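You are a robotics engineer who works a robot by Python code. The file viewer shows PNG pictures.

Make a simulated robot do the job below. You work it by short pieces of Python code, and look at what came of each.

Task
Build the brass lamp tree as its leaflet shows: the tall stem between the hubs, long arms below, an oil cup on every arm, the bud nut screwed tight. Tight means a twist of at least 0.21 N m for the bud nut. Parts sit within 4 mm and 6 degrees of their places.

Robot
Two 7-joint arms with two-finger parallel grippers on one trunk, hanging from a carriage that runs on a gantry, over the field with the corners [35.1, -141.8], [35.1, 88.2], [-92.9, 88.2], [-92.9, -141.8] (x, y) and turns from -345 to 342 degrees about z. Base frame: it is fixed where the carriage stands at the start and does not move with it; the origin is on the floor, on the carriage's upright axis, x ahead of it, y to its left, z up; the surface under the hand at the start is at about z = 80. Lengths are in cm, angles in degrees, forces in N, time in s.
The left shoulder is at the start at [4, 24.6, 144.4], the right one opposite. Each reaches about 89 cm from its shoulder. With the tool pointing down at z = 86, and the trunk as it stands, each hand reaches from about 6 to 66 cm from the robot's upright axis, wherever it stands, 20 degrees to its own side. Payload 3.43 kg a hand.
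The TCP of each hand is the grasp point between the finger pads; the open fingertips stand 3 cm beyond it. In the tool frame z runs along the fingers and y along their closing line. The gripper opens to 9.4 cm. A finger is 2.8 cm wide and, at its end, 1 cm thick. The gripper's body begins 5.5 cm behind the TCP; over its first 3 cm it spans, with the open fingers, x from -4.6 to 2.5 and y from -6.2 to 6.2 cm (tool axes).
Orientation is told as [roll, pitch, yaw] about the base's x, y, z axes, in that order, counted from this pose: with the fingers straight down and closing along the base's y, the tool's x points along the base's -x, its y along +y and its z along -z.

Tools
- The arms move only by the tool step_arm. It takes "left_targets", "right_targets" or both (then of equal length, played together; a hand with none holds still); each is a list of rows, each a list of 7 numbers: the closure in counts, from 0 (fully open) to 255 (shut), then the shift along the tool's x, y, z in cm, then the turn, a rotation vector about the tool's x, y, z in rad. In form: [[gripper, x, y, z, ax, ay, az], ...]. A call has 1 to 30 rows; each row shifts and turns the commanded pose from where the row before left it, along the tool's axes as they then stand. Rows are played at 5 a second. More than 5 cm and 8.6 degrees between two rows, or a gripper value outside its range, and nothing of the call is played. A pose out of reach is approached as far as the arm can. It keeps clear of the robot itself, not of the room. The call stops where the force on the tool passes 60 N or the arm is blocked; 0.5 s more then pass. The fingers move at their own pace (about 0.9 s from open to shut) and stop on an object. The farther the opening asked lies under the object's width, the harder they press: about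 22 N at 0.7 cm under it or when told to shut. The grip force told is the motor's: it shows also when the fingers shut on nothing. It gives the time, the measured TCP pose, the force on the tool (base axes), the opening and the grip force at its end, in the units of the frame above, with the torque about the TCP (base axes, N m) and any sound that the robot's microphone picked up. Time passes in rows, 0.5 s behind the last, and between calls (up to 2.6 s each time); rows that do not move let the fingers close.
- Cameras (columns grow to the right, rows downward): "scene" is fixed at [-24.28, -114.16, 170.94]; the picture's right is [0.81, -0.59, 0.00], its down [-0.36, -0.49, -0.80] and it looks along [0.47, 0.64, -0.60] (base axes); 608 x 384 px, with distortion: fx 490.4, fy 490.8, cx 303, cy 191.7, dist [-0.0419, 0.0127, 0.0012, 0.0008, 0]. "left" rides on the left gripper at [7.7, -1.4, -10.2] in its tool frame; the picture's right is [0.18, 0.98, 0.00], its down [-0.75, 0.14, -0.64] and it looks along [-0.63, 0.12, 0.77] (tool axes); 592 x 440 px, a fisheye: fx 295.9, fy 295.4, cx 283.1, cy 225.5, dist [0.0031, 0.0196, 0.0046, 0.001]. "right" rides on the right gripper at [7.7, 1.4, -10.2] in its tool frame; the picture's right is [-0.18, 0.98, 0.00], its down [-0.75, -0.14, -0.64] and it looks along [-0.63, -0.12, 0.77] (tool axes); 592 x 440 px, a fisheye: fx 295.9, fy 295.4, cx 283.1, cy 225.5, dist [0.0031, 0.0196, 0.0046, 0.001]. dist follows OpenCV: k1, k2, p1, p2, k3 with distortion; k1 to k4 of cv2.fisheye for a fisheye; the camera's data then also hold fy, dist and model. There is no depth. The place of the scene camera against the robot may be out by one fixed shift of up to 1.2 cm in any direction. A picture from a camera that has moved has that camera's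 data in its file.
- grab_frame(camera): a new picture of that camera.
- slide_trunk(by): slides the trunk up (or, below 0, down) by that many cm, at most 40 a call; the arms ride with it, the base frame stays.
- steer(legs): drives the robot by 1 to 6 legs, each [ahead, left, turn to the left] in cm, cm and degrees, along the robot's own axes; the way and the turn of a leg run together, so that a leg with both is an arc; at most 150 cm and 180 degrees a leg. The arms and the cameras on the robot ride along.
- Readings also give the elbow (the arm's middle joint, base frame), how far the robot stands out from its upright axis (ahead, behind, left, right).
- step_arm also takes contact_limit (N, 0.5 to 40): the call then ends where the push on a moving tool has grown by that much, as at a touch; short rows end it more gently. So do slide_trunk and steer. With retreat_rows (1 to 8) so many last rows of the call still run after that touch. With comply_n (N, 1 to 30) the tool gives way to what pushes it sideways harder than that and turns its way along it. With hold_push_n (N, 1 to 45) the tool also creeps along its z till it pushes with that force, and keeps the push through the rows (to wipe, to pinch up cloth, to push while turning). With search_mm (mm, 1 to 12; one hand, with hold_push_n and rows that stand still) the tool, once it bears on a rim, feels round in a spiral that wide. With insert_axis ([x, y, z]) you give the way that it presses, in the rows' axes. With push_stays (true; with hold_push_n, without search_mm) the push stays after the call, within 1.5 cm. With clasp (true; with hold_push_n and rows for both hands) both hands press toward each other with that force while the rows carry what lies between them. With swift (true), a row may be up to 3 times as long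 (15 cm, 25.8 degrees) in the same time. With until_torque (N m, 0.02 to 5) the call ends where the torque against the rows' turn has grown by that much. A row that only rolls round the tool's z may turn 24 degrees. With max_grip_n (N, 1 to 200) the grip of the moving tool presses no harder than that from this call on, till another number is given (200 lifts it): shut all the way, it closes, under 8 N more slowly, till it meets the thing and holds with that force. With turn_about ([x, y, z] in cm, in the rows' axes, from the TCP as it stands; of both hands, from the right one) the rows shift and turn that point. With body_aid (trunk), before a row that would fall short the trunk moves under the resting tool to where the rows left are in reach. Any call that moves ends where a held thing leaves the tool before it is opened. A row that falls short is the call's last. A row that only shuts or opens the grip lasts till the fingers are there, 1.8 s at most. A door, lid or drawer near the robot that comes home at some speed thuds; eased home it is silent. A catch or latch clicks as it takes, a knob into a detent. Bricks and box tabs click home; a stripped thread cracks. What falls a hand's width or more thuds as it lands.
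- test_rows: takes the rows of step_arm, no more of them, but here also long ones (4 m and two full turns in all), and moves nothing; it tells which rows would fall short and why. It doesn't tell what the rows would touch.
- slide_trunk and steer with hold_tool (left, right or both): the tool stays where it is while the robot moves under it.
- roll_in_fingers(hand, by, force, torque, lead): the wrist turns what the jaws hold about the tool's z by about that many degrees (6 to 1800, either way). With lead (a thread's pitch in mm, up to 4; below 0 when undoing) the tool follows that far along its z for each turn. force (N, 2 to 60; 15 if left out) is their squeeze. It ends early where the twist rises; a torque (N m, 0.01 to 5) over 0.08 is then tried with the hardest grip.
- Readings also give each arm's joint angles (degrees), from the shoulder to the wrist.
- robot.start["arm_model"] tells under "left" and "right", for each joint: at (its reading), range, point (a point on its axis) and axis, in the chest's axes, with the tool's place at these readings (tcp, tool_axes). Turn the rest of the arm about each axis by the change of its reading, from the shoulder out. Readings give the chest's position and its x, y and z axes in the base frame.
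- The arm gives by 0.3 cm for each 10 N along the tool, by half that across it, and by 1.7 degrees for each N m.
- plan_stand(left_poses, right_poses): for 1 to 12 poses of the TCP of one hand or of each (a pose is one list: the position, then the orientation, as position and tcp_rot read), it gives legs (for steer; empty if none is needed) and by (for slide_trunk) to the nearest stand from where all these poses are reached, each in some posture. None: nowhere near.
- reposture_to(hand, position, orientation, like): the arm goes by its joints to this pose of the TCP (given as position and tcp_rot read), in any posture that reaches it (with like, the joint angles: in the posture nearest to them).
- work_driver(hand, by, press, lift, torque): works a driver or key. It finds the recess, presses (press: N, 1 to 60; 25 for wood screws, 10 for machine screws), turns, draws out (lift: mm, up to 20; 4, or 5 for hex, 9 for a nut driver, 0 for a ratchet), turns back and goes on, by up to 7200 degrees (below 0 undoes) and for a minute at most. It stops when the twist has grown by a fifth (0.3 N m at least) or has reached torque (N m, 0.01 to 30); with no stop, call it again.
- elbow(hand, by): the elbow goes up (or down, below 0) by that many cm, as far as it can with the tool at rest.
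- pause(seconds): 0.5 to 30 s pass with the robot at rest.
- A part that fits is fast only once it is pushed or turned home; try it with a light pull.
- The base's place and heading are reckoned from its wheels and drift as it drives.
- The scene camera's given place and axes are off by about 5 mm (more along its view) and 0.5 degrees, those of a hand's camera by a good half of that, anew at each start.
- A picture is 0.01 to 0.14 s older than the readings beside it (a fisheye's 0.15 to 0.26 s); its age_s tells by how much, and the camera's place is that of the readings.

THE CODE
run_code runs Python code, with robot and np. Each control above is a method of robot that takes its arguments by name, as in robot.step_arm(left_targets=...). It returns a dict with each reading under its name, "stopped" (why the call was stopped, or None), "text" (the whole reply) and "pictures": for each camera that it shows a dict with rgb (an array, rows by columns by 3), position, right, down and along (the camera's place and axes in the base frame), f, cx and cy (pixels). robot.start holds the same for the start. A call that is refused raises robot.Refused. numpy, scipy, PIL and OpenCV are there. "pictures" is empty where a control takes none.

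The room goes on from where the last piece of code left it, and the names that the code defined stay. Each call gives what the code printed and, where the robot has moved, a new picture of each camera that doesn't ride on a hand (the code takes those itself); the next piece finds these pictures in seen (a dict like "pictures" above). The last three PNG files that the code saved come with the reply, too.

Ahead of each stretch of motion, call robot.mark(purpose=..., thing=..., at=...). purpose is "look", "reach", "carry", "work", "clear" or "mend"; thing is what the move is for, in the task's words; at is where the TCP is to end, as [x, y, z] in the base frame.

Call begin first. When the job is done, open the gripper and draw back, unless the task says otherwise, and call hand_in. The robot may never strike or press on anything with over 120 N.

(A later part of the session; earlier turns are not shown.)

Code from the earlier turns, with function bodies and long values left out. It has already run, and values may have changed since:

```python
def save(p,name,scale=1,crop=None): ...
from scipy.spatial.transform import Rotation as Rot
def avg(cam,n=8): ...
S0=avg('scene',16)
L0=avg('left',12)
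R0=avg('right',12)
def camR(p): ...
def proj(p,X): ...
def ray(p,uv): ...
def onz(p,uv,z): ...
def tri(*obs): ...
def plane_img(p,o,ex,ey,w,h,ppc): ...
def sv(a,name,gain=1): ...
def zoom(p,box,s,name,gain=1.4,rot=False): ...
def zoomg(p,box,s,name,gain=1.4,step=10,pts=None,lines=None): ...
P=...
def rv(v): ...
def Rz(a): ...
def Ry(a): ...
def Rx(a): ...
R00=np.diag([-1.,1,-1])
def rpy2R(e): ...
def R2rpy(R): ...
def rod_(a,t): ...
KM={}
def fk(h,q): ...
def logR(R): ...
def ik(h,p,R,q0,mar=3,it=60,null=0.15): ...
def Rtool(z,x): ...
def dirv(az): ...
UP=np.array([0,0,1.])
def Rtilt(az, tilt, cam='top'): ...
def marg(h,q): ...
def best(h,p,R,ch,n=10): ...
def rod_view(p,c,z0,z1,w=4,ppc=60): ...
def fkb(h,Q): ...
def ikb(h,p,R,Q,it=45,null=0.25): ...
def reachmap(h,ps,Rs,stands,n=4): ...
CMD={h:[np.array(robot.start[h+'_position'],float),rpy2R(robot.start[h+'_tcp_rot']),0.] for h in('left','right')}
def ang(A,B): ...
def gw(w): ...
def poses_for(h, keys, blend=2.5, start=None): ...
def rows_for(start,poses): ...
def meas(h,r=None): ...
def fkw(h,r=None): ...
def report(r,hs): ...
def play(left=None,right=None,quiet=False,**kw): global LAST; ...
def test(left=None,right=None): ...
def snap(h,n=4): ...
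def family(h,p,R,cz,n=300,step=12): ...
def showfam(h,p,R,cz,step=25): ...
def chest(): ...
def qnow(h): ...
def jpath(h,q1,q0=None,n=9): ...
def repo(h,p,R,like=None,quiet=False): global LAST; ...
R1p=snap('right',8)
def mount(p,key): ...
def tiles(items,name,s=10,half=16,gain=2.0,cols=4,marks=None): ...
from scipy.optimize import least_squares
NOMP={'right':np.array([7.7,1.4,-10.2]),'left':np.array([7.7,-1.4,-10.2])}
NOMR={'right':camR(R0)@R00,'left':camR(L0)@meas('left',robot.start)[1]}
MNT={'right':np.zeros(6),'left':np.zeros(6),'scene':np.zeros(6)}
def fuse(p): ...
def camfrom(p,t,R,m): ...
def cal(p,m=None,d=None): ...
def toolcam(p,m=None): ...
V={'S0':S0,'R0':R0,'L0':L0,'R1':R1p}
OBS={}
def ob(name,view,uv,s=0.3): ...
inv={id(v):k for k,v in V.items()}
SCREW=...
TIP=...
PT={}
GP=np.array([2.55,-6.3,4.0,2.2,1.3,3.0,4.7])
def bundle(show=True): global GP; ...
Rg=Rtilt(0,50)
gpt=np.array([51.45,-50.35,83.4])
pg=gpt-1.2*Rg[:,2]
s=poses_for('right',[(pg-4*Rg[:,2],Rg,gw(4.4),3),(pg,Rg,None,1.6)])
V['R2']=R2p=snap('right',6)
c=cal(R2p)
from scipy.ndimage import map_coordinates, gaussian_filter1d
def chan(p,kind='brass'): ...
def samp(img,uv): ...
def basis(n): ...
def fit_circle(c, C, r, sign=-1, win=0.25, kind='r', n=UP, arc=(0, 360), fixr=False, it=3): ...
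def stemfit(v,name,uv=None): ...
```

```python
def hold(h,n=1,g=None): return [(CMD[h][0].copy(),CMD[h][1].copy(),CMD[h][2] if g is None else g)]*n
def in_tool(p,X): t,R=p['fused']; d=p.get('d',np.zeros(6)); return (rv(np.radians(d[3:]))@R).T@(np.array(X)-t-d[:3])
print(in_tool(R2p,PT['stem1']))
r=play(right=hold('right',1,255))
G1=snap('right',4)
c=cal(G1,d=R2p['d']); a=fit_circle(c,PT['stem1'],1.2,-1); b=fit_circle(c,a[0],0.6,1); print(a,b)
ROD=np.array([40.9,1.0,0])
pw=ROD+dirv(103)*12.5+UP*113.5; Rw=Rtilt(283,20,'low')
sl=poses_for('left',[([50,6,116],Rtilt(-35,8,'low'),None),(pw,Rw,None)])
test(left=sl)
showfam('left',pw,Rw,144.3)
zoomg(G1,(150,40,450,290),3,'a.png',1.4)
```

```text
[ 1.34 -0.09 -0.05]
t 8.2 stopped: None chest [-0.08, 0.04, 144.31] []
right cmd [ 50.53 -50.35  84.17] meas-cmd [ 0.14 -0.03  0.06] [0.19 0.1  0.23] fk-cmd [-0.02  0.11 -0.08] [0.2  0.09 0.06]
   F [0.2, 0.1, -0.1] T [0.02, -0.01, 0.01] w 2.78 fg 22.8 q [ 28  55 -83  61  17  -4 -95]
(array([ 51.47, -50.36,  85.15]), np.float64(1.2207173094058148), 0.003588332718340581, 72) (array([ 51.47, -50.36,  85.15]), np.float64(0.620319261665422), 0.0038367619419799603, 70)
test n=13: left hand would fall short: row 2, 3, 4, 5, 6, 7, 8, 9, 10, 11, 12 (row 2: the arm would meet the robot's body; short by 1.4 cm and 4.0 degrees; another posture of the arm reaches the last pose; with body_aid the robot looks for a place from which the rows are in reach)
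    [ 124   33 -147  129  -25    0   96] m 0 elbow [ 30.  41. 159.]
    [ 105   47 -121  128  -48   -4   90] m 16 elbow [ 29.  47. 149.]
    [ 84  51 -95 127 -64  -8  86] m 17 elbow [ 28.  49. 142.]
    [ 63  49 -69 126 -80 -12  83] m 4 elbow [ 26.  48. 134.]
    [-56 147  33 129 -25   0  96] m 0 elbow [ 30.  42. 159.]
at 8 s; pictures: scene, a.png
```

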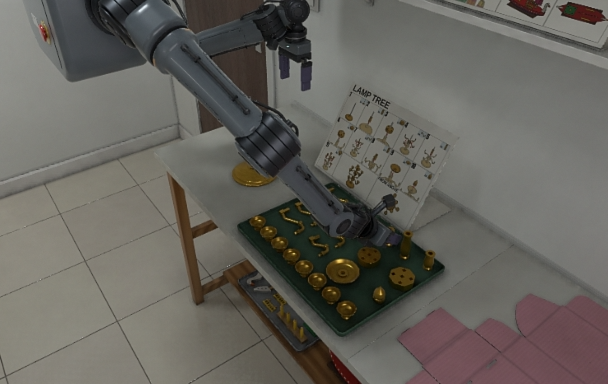

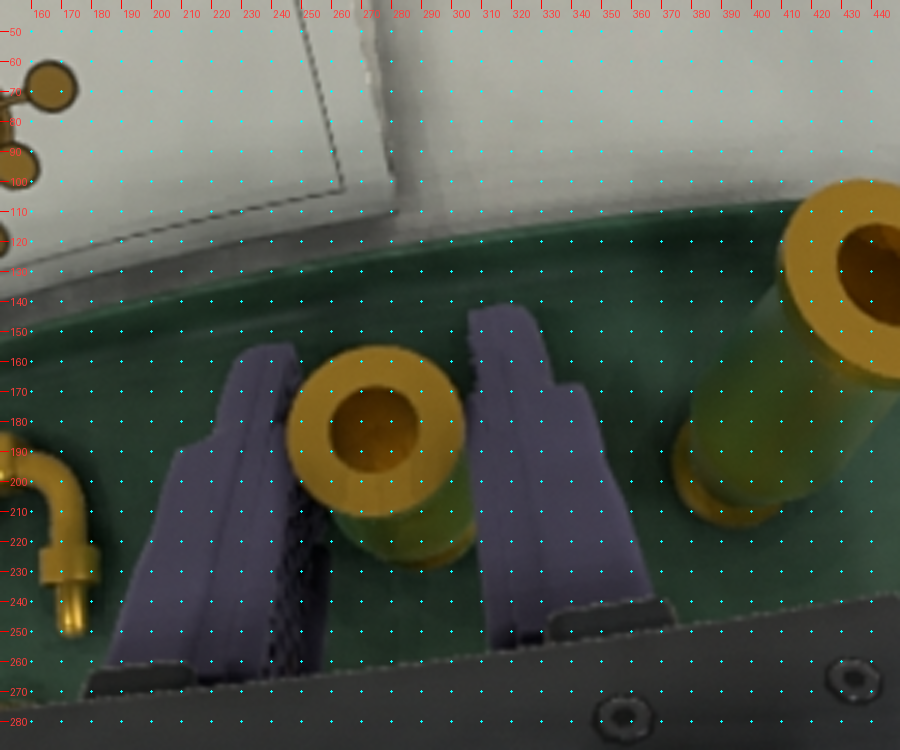

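```python
qw,e=ik('left',pw-chest(),Rw,[92,49,-105,128,-56,-6,88],null=0); print(qw,e); jpath('left',qw,n=11)
```

```text
[  93.07   50.07 -105.68  127.57  -58.07   -5.95   87.35] 3.3587936417963263e-14
0.0 [ 52.98  -5.31 112.77] z [ 0. -0. -1.] x [-1.  0. -0.] elbow [ 25.  14. 120.]
0.1 [ 59.04  -4.31 118.22] z [ 0.38  0.06 -0.92] x [-0.92  0.08 -0.38] elbow [ 28.  17. 121.]
0.2 [ 62.7   -4.89 124.12] z [ 0.67  0.04 -0.74] x [-0.73  0.21 -0.65] elbow [ 30.  21. 123.]
0.3 [ 63.82  -6.6  128.89] z [ 0.84 -0.07 -0.53] x [-0.48  0.34 -0.81] elbow [ 32.  24. 125.]
0.4 [ 62.83  -8.55 131.36] z [ 0.89 -0.23 -0.38] x [-0.25  0.46 -0.85] elbow [ 34.  28. 128.]
0.5 [ 60.42  -9.68 131.09] z [ 0.85 -0.4  -0.34] x [-0.07  0.55 -0.83] elbow [ 34.  32. 131.]
0.6 [ 57.19  -9.04 128.42] z [ 0.76 -0.52 -0.39] x [ 0.04  0.63 -0.78] elbow [ 35.  35. 134.]
0.7 [ 53.46  -6.11 124.26] z [ 0.62 -0.58 -0.53] x [ 0.06  0.71 -0.7 ] elbow [ 34.  39. 137.]
0.8 [ 49.18  -0.96 119.75] z [ 0.47 -0.55 -0.69] x [ 0.02  0.79 -0.61] elbow [ 33.  42. 140.]
0.9 [ 44.13   5.8  115.93] z [ 0.28 -0.46 -0.84] x [-0.08  0.86 -0.5 ] elbow [ 31.  46. 143.]
1.0 [ 38.09  13.18 113.5 ] z [ 0.08 -0.33 -0.94] x [-0.21  0.92 -0.34] elbow [ 28.  49. 145.]
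at 8 s; pictures: none, as the robot has not moved
```

```python
c=cal(S0)
print('wall',onz(c,[[455,203],[600,297],[530,252]],79.8))
print('table corner',onz(c,[[155,153],[267,111],[340,355]],79.8))
for uv in ([400,0],[500,34],[607,70]):
    d=ray(c,uv); o=c['position']; print(uv,[np.round(o+d*(x-o[0])/d[0]) for x in(55,60,65,70,75)])
zoomg(S0,(330,0,608,160),4,'a.png',1.5,step=20)
zoomg(L0,(0,80,592,440),2,'b.png',1.3,step=20)
print(tri((c,(314.5,165)),(cal(L0),(252,102.5)),(cal(R0),(472,183))))
print(tri((c,(348,82)),(cal(R0),(508,343))))
```

```text
wall [[ 80.38 -49.48  79.8 ]
 [ 79.98 -94.74  79.8 ]
 [ 79.99 -75.3   79.8 ]]
table corner [[ 18.89  30.2   79.8 ]
 [ 66.79  32.82  79.8 ]
 [ 18.82 -69.25  79.8 ]]
[400, 0] [array([ 55., -41., 141.]), array([ 60., -37., 139.]), array([ 65., -32., 138.]), array([ 70., -27., 136.]), array([ 75., -23., 134.])]
[500, 34] [array([ 55., -66., 141.]), array([ 60., -63., 139.]), array([ 65., -60., 137.]), array([ 70., -57., 136.]), array([ 75., -54., 134.])]
[607, 70] [array([ 55., -86., 141.]), array([ 60., -84., 139.]), array([ 65., -82., 137.]), array([ 70., -80., 136.]), array([ 75., -78., 134.])]
(array([58.13, -8.75, 80.44]), [array([-0.7, -0.5]), array([-0. ,  0.9]), array([-1.5, -0.4])])
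(array([ 68.55, -11.68, 107.85]), [array([0.3, 0.5]), array([1. , 0.6])])
at 8 s; pictures: a.png, b.png
```

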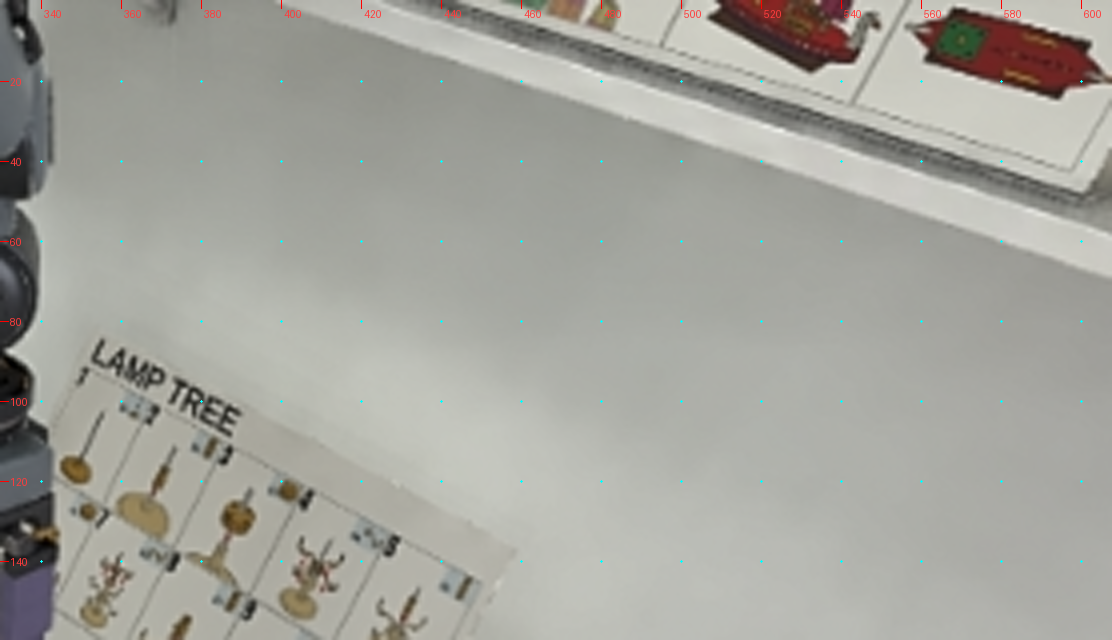

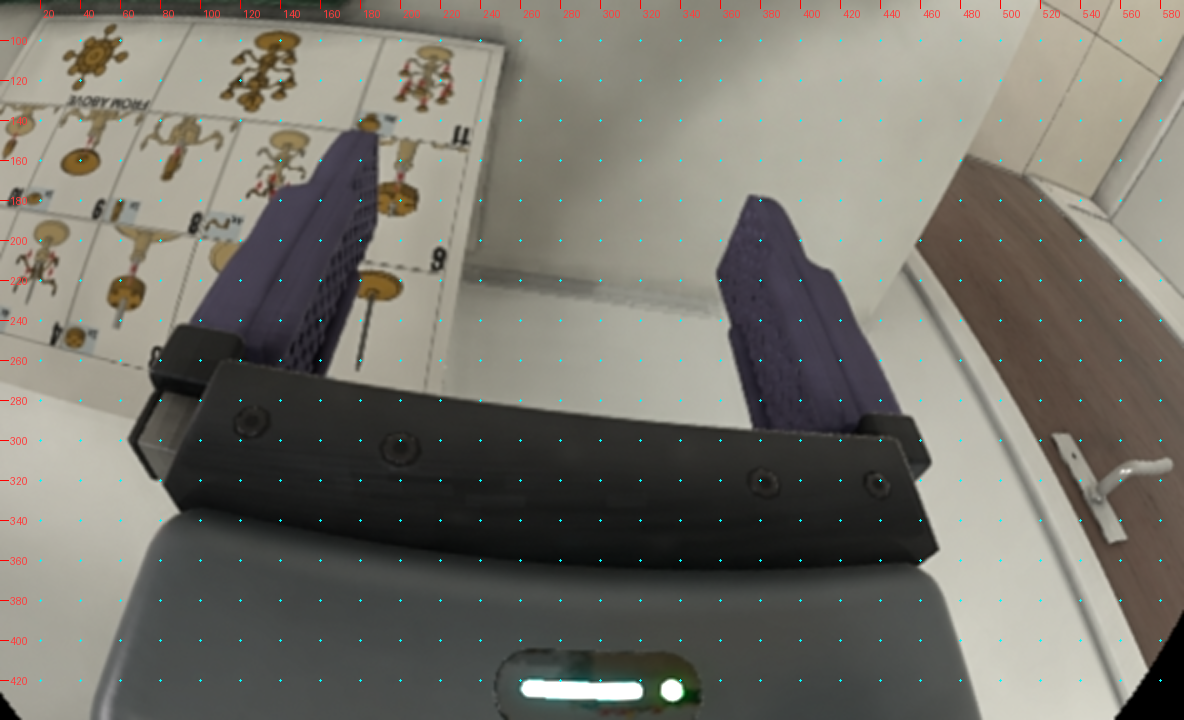

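```python
for keys in ([([50,10,110],None,None),(pw,Rw,None)],
             [([50,10,108],Rtilt(-40,10,'low'),None),([42,16,108],Rw,None),(pw,Rw,None)],
             [([52,5,111],Rtilt(-30,0,'low'),None),([46,14,111],Rtilt(-60,10,'low'),None),(pw,Rw,None)],
             [([52,12,111],Rtilt(-77,0,'low'),None),(pw,Rw,None)],
             [([54,10,113],Rtilt(0,10,'top')@Rz(180),None),(pw,Rw,None)]):
    test(left=poses_for('left',keys))
showfam('left',CMD['left'][0],R00,144.3,step=15)
```

```text
test n=17: left hand would fall short: row 2, 3, 4, 5, 6, 7, 8, 9, 10, 11, 12, 13, 14, 15, 16 (row 2: joint 6 at its end (1 is at the shoulder); short by 1.1 cm and 0.0 degrees; another posture of the arm reaches the last pose; with body_aid the robot looks for a place from which the rows are in reach)
test n=15: left hand would fall short: row 2, 3, 4, 5, 6, 7, 8, 9, 10, 11, 12, 13, 14 (row 2: the arm would meet the robot's body; short by 1.6 cm and 4.0 degrees; another posture of the arm reaches the last pose; with body_aid the robot looks for a place from which the rows are in reach)
test n=13: left hand would fall short: row 2, 3, 4, 5, 6, 7, 8, 9, 10, 11, 12, 13 (row 2: the arm would meet the robot's body; short by 1.0 cm and 3.0 degrees; another posture of the arm reaches the last pose; with body_aid the robot looks for a place from which the rows are in reach)
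test n=16: left hand would fall short: row 2, 3, 4, 5, 6, 7, 8, 9, 10, 11, 12 (row 2: the arm would meet the robot's body; short by 0.9 cm and 4.0 degrees; another posture of the arm reaches the last pose; with body_aid the robot looks for a place from which the rows are in reach)
test n=16: left hand would fall short: row 5, 6, 7, 8, 9, 10, 11, 12, 13, 14, 15, 16 (row 5: the arm would meet the robot's body; short by 2.7 cm and 3.0 degrees; another posture of the arm reaches the last pose; with body_aid the robot looks for a place from which the rows are in reach)
    [ 116  -18 -147   75  -29   38 -168] m 0 elbow [ 34.  13. 156.]
    [ 105  -10 -127   69  -57   28  172] m 0 elbow [ 36.  16. 151.]
    [  96   -7 -111   63  -73   15  161] m 11 elbow [ 37.  18. 147.]
    [ 88  -5 -96  58 -84   1 153] m 0 elbow [ 37.  18. 143.]
    [  35  -17  -30   76   11 -115   24] m 0 elbow [ 25.  13. 120.]
    [  33  -20  -24   77   -5 -115   35] m 0 elbow [ 24.  12. 120.]
at 8 s; pictures: scene
```

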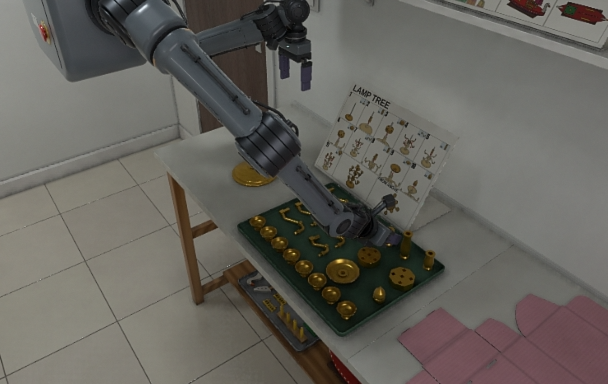

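```python
from scipy.optimize import minimize
HP=np.array([[0,y,3] for y in(-5,5)]+[[x,y,z] for x in(-2.5,2.5) for y in(-6.2,6.2) for z in(-5.5,-10)]+[[-4.6,0,-5.5],[-4.6,0,-10],[9,0,-9.3],[10,0,-11.5],[7,0,-13],[0,0,-13],[0,0,-19]])
HR=np.array([1.5]*2+[0]*8+[0,0,2,2,2,4,4.5])
def env_dist(X,lamp=0.6):
    d=[X[...,2]-80, 80-X[...,0]]
    d.append(np.hypot(np.maximum(54-X[...,0],0),np.maximum(138-X[...,2],0)))
    r=np.hypot(X[...,0]-ROD[0],X[...,1]-ROD[1]); d.append(np.hypot(np.maximum(r-lamp,0),np.maximum(X[...,2]-107,0)))
    n=np.array([-30,0,11.5])/np.hypot(30,11.5); a=(X-[58,0,80])@n
    d.append(np.sqrt(np.maximum(a,0)**2+np.maximum(X[...,1]+8.5,0)**2+np.maximum(X[...,2]-111,0)**2))
    return np.min(d,0)
def arm_pts(h,Q):
    x,R,P,A=fkb(h,Q); ch=chest(); H=x[:,None]+np.einsum('nij,kj->nki',R,HP)+ch
    F=np.stack([P[:,3]*(1-s)+P[:,4]*s for s in(0,.25,.5,.75,1)],1)+ch
    return np.concatenate([H,F],1),np.r_[HR,[5.5,5,5,5,5]],x+ch,R
def optpath(h,q0,q1,clear=4,n=25,lamp=0.6):
    s=np.linspace(0,1,n)[:,None]; rg=KM[h]['rg']
    def Qs(c): return q0+(q1-q0)*s+np.sin(np.pi*s)*c[:7]+np.sin(2*np.pi*s)*c[7:]
    def f(c):
        Q=Qs(c); X,rad,x,R=arm_pts(h,Q); d=env_dist(X,lamp)-rad
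        rot=np.linalg.norm(Rot.from_matrix(R[:-1].transpose(0,2,1)@R[1:]).as_rotvec(),axis=1)
        m=np.minimum(Q-rg[:,0],rg[:,1]-Q); m0=np.minimum(m[0]+s*60,12)
        return n*((np.diff(x,axis=0)**2).sum()+(rot**2).sum()*25**2+(np.diff(Q,axis=0)**2).sum()*0.03)+20*(np.maximum(clear-d,0)**2).sum()+2*(np.maximum(m0-m,0)**2).sum()
    o=minimize(f,np.zeros(14),method='L-BFGS-B',options=dict(maxiter=80)); Q=Qs(o.x); X,rad,x,R=arm_pts(h,Q)
    return Q,x,R,(env_dist(X,lamp)-rad).min(1)
Q,x,R,d=optpath('left',qnow('left'),qw)
for i in range(0,25,2): print(Q[i].round(),x[i],R[i][:,2],d[i].round(1))
keys=[(x[i],R[i],None) for i in range(2,24,2)]+[(pw,Rw,None)]
sl=poses_for('left',keys,blend=2); test(left=sl)
```

```text
[  36.  -16.  -33.   76.   18. -115.   19.] [ 52.98  -5.31 112.77] [ 0. -0. -1.] 1.8
[  31.  -13.  -33.   83.    4. -109.   26.] [ 53.03  -3.91 111.1 ] [ 0.13  0.03 -0.99] 4.3
[  27.   -8.  -33.   89.  -10. -103.   33.] [ 52.9   -2.66 109.91] [ 0.28  0.03 -0.96] 7.2
[ 24.  -3. -34.  95. -23. -96.  40.] [ 52.76  -1.31 109.2 ] [ 0.41 -0.   -0.91] 5.1
[ 23.   5. -36. 100. -35. -88.  49.] [ 52.54   0.13 108.89] [ 0.53 -0.06 -0.85] 3.8
[ 25.  13. -40. 104. -45. -79.  57.] [ 52.03   1.72 108.81] [ 0.59 -0.13 -0.79] 4.9
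[ 29.  22. -45. 108. -53. -68.  66.] [ 51.13   3.62 108.8 ] [ 0.6  -0.21 -0.77] 3.5
[ 36.  31. -51. 111. -59. -57.  74.] [ 49.89   5.86 108.95] [ 0.57 -0.27 -0.78] 4.5
[ 45.  39. -59. 115. -62. -46.  80.] [ 48.31   8.12 109.42] [ 0.49 -0.31 -0.81] 3.9
[ 55.  44. -69. 118. -63. -36.  85.] [ 46.37   9.85 110.28] [ 0.4  -0.34 -0.85] 3.6
[ 67.  48. -81. 121. -63. -25.  87.] [ 43.98  10.88 111.36] [ 0.3  -0.35 -0.89] 4.6
[ 80.  49. -93. 124. -61. -16.  88.] [ 41.16  11.71 112.46] [ 0.19 -0.35 -0.91] 7.1
[  93.   50. -106.  128.  -58.   -6.   87.] [ 38.09  13.18 113.5 ] [ 0.08 -0.33 -0.94] 11.0
test n=15: left hand would fall short: row 10 (row 10: the arm would meet the robot's body; short by 1.3 cm and 4.0 degrees; another posture of the arm reaches the last pose; with body_aid the robot looks for a place from which the rows are in reach)
at 8 s; pictures: scene
```

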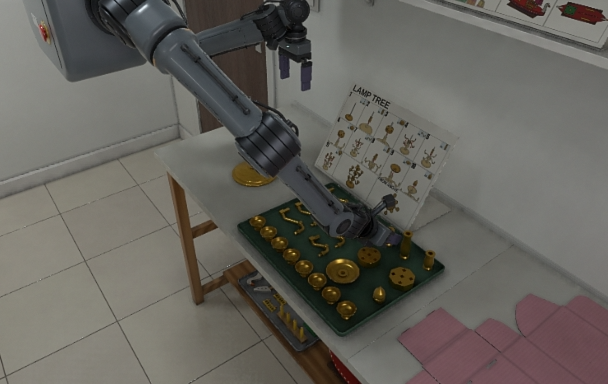

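```python
cands={}
for nm,(off,w) in {'a':([0,0,0],5.5),'b':([0,3,0],7),'c':([2,2,0],7),'d':([0,3,2],7),'e':([0,5,1],6)}.items():
    keys=[(x[i]+np.array(off)*np.sin(np.pi*i/24)**2,R[i],None,4,w) for i in range(2,24,2)]+[(pw,Rw,None,4,w)]
    cands[nm]=poses_for('left',keys,blend=2); print(nm,end=' '); test(left=cands[nm])
```

```text
a test n=21: left hand would fall short: row 14 (row 14: the arm would meet the robot's body; short by 1.1 cm and 3.0 degrees; another posture of the arm reaches the last pose; with body_aid the robot looks for a place from which the rows are in reach)
b test n=17: left hand would fall short: row 11 (row 11: the arm would meet the robot's body; short by 1.1 cm and 3.0 degrees; another posture of the arm reaches the last pose; with body_aid the robot looks for a place from which the rows are in reach)
c test n=17: left hand would fall short: row 11 (row 11: the arm would meet the robot's body; short by 1.1 cm and 3.0 degrees; another posture of the arm reaches the last pose; with body_aid the robot looks for a place from which the rows are in reach)
d test n=17: left hand would fall short: row 11 (row 11: the arm would meet the robot's body; short by 1.5 cm and 5.0 degrees; another posture of the arm reaches the last pose; with body_aid the robot looks for a place from which the rows are in reach)
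e test n=20: every row is in reach
at 8 s; pictures: scene
```

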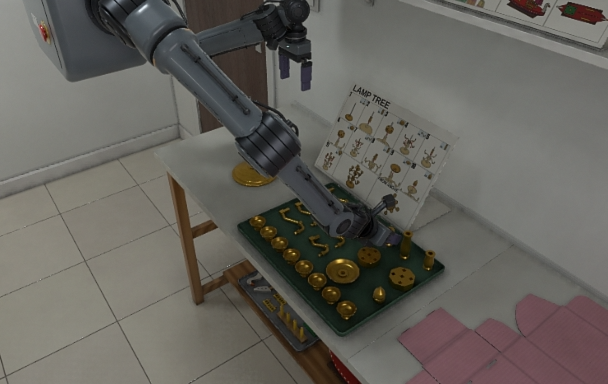

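```python
Rr=Rtilt(13,50)
pr1=ROD+dirv(283)*6+UP*111.8-1.2*Rr[:,2]
p0=CMD['right'][0]
sr=poses_for('right',[(p0+[-0.5,0.5,6],None,None,2.2),([45,-30,104],Rtilt(13,50),None,3.4),([42.5,-16,111],Rr,None,3.4),(pr1,Rr,None,3)])
sl=cands['e']; print(len(sr),len(sl))
t=test(left=sl,right=sr)
if 'every row' in t['text']:
    robot.mark(purpose='carry',thing='short stem',at=list(pr1))
    r=play(left=sl,right=sr)
    V['R3']=R3=snap('right',8); V['L1']=L1=snap('left',8)
    zoomg(R3,(0,0,592,300),2,'a.png',1.3,step=20); zoomg(L1,(0,0,592,330),2,'b.png',1.3,step=20)
```

```text
21 20
test n=21: every row is in reach
t 15.3 stopped: None chest [-0.09, 0.03, 144.34] []
left cmd [ 38.09  13.18 113.5 ] meas-cmd [ 0.06 -0.12  0.05] [-0.02  0.09  0.37] fk-cmd [ 0.03 -0.01 -0.02] [-0.07 -0.17  0.43]
   F [-0.6, -0.5, 1.3] T [0.0, 0.03, 0.01] w 9.4 fg 0.1 q [ 64  50 -70 126 -79 -12  84]
right cmd [ 41.35  -5.05 112.57] meas-cmd [-0.09 -0.02 -0.01] [0.04 0.11 0.08] fk-cmd [-0.17  0.02 -0.18] [0.1  0.09 0.07]
   F [0.1, 1.0, -1.1] T [-0.03, 0.03, -0.01] w 2.78 fg 21.9 q [  50   41  -93  132   14  -80 -110]
at 15 s; pictures: scene, a.png, b.png
```

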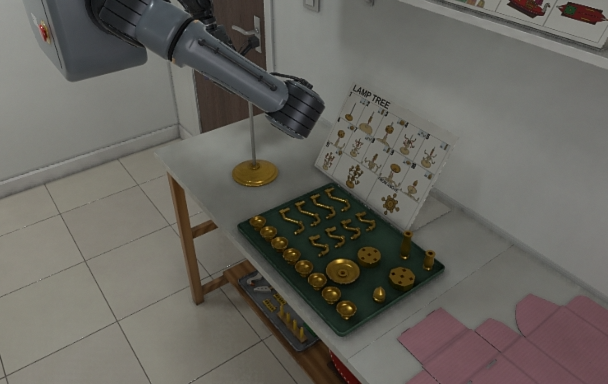

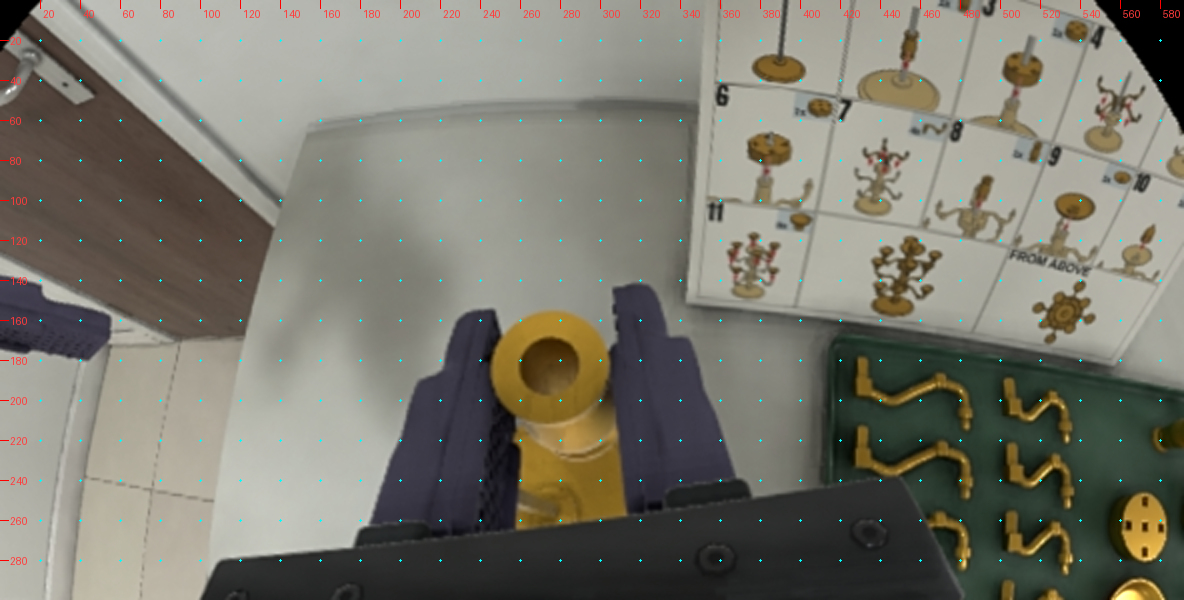

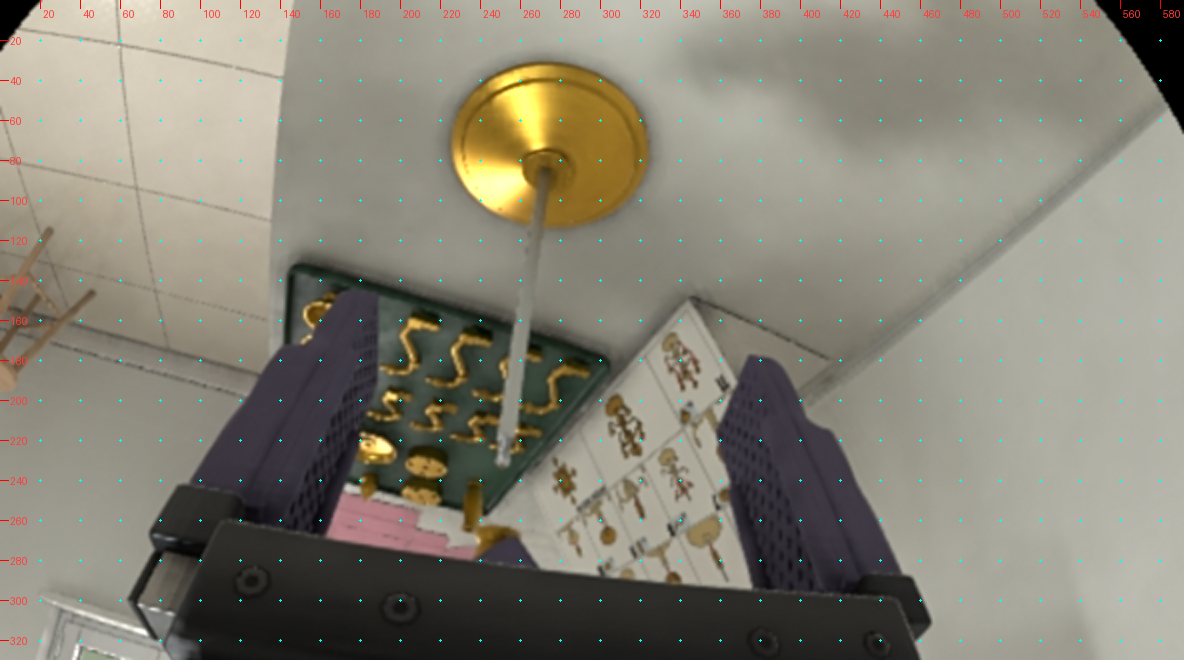

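```python
zoomg(L1,(225,190,285,290),11,'a.png',1.2,step=5)
zoomg(L1,(220,25,330,125),10,'b.png',1.1,step=10)
zoomg(R3,(235,145,320,270),9,'c.png',1.3,step=10)
```

```text
at 15 s; pictures: a.png, b.png, c.png
```

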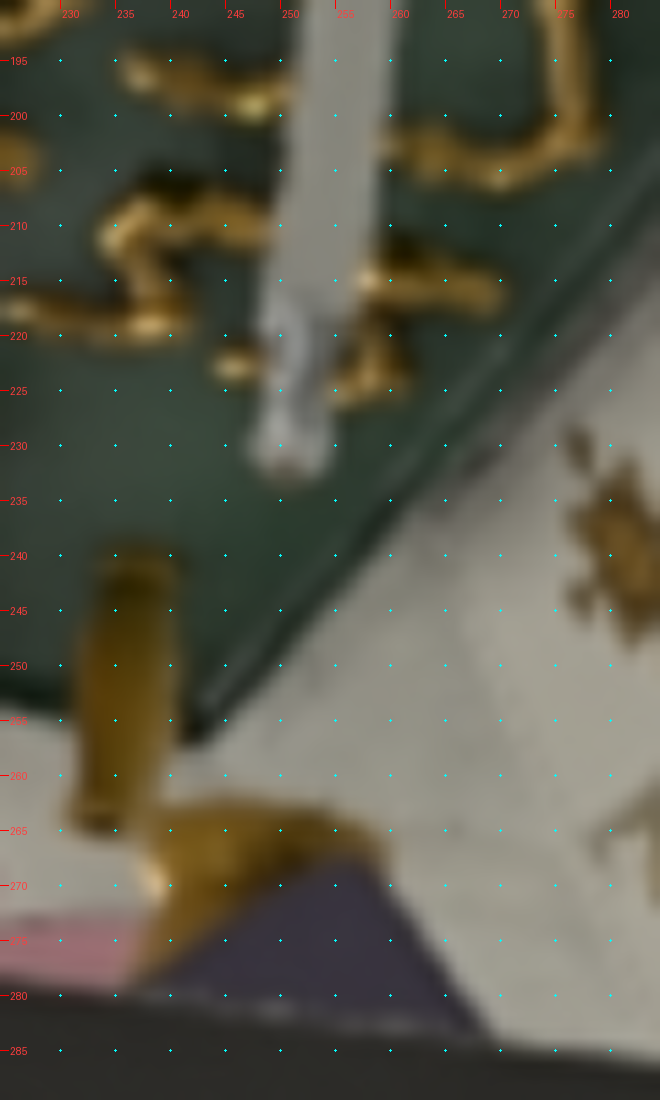

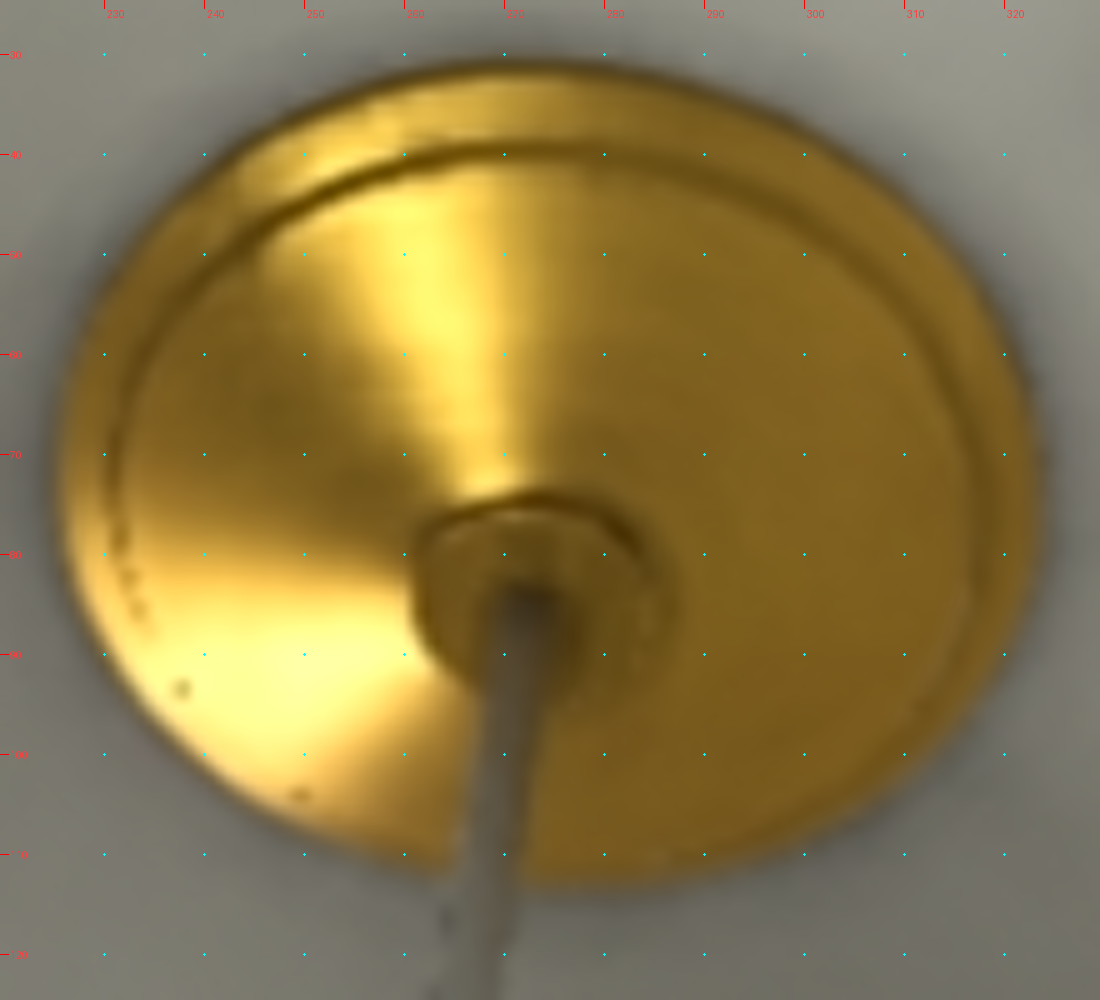

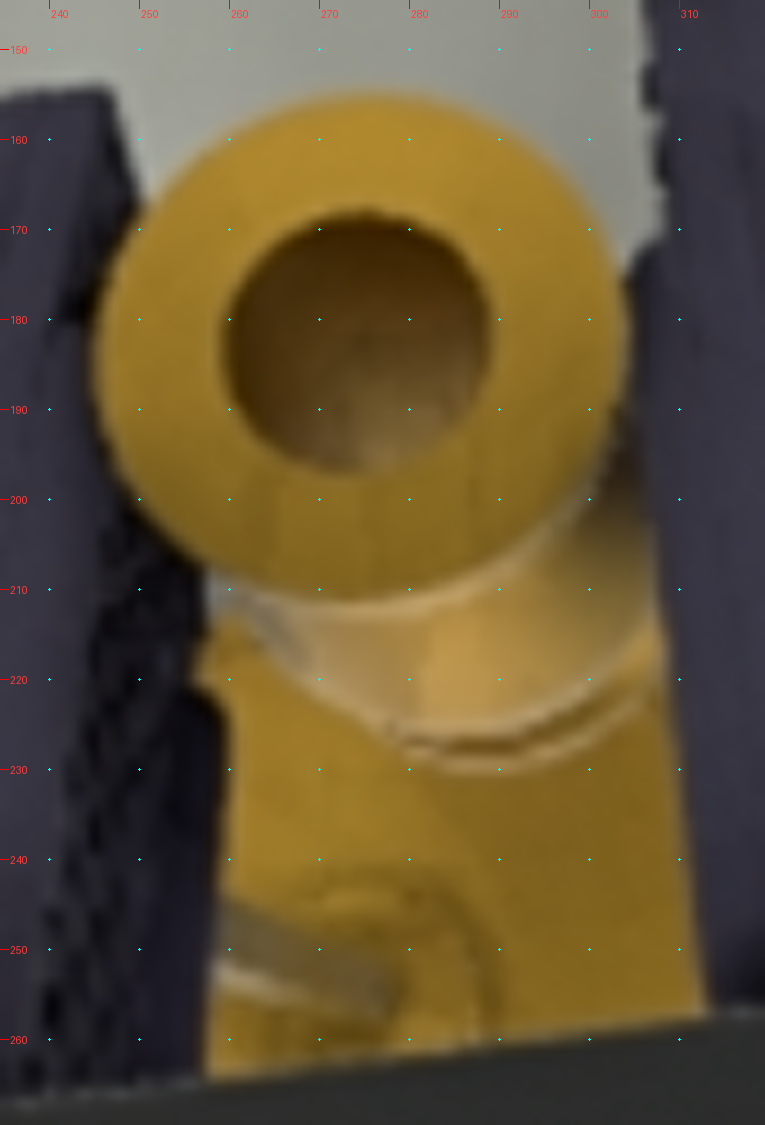

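```python
names=['L2 blk','L3 blk','L4 blk','S3 blk','S4 blk','hubA c','hubA +x','hubA +y','hubA -y','hubA -x','L3 knob','L4 knob']
zoomg(R3,(410,165,592,300),7,'a.png',1.4,pts=proj(cal(R3),[PT[k] for k in names]))
zoomg(L1,(150,130,310,270),8,'b.png',1.3,pts=proj(cal(L1),[PT[k] for k in names+['L1 blk','S1 blk','S2 blk','hubB c','stem2','dish']]))
zoomg(R3,(345,0,592,190),5,'c.png',1.3,step=0)
```

```text
at 15 s; pictures: a.png, b.png, c.png
```

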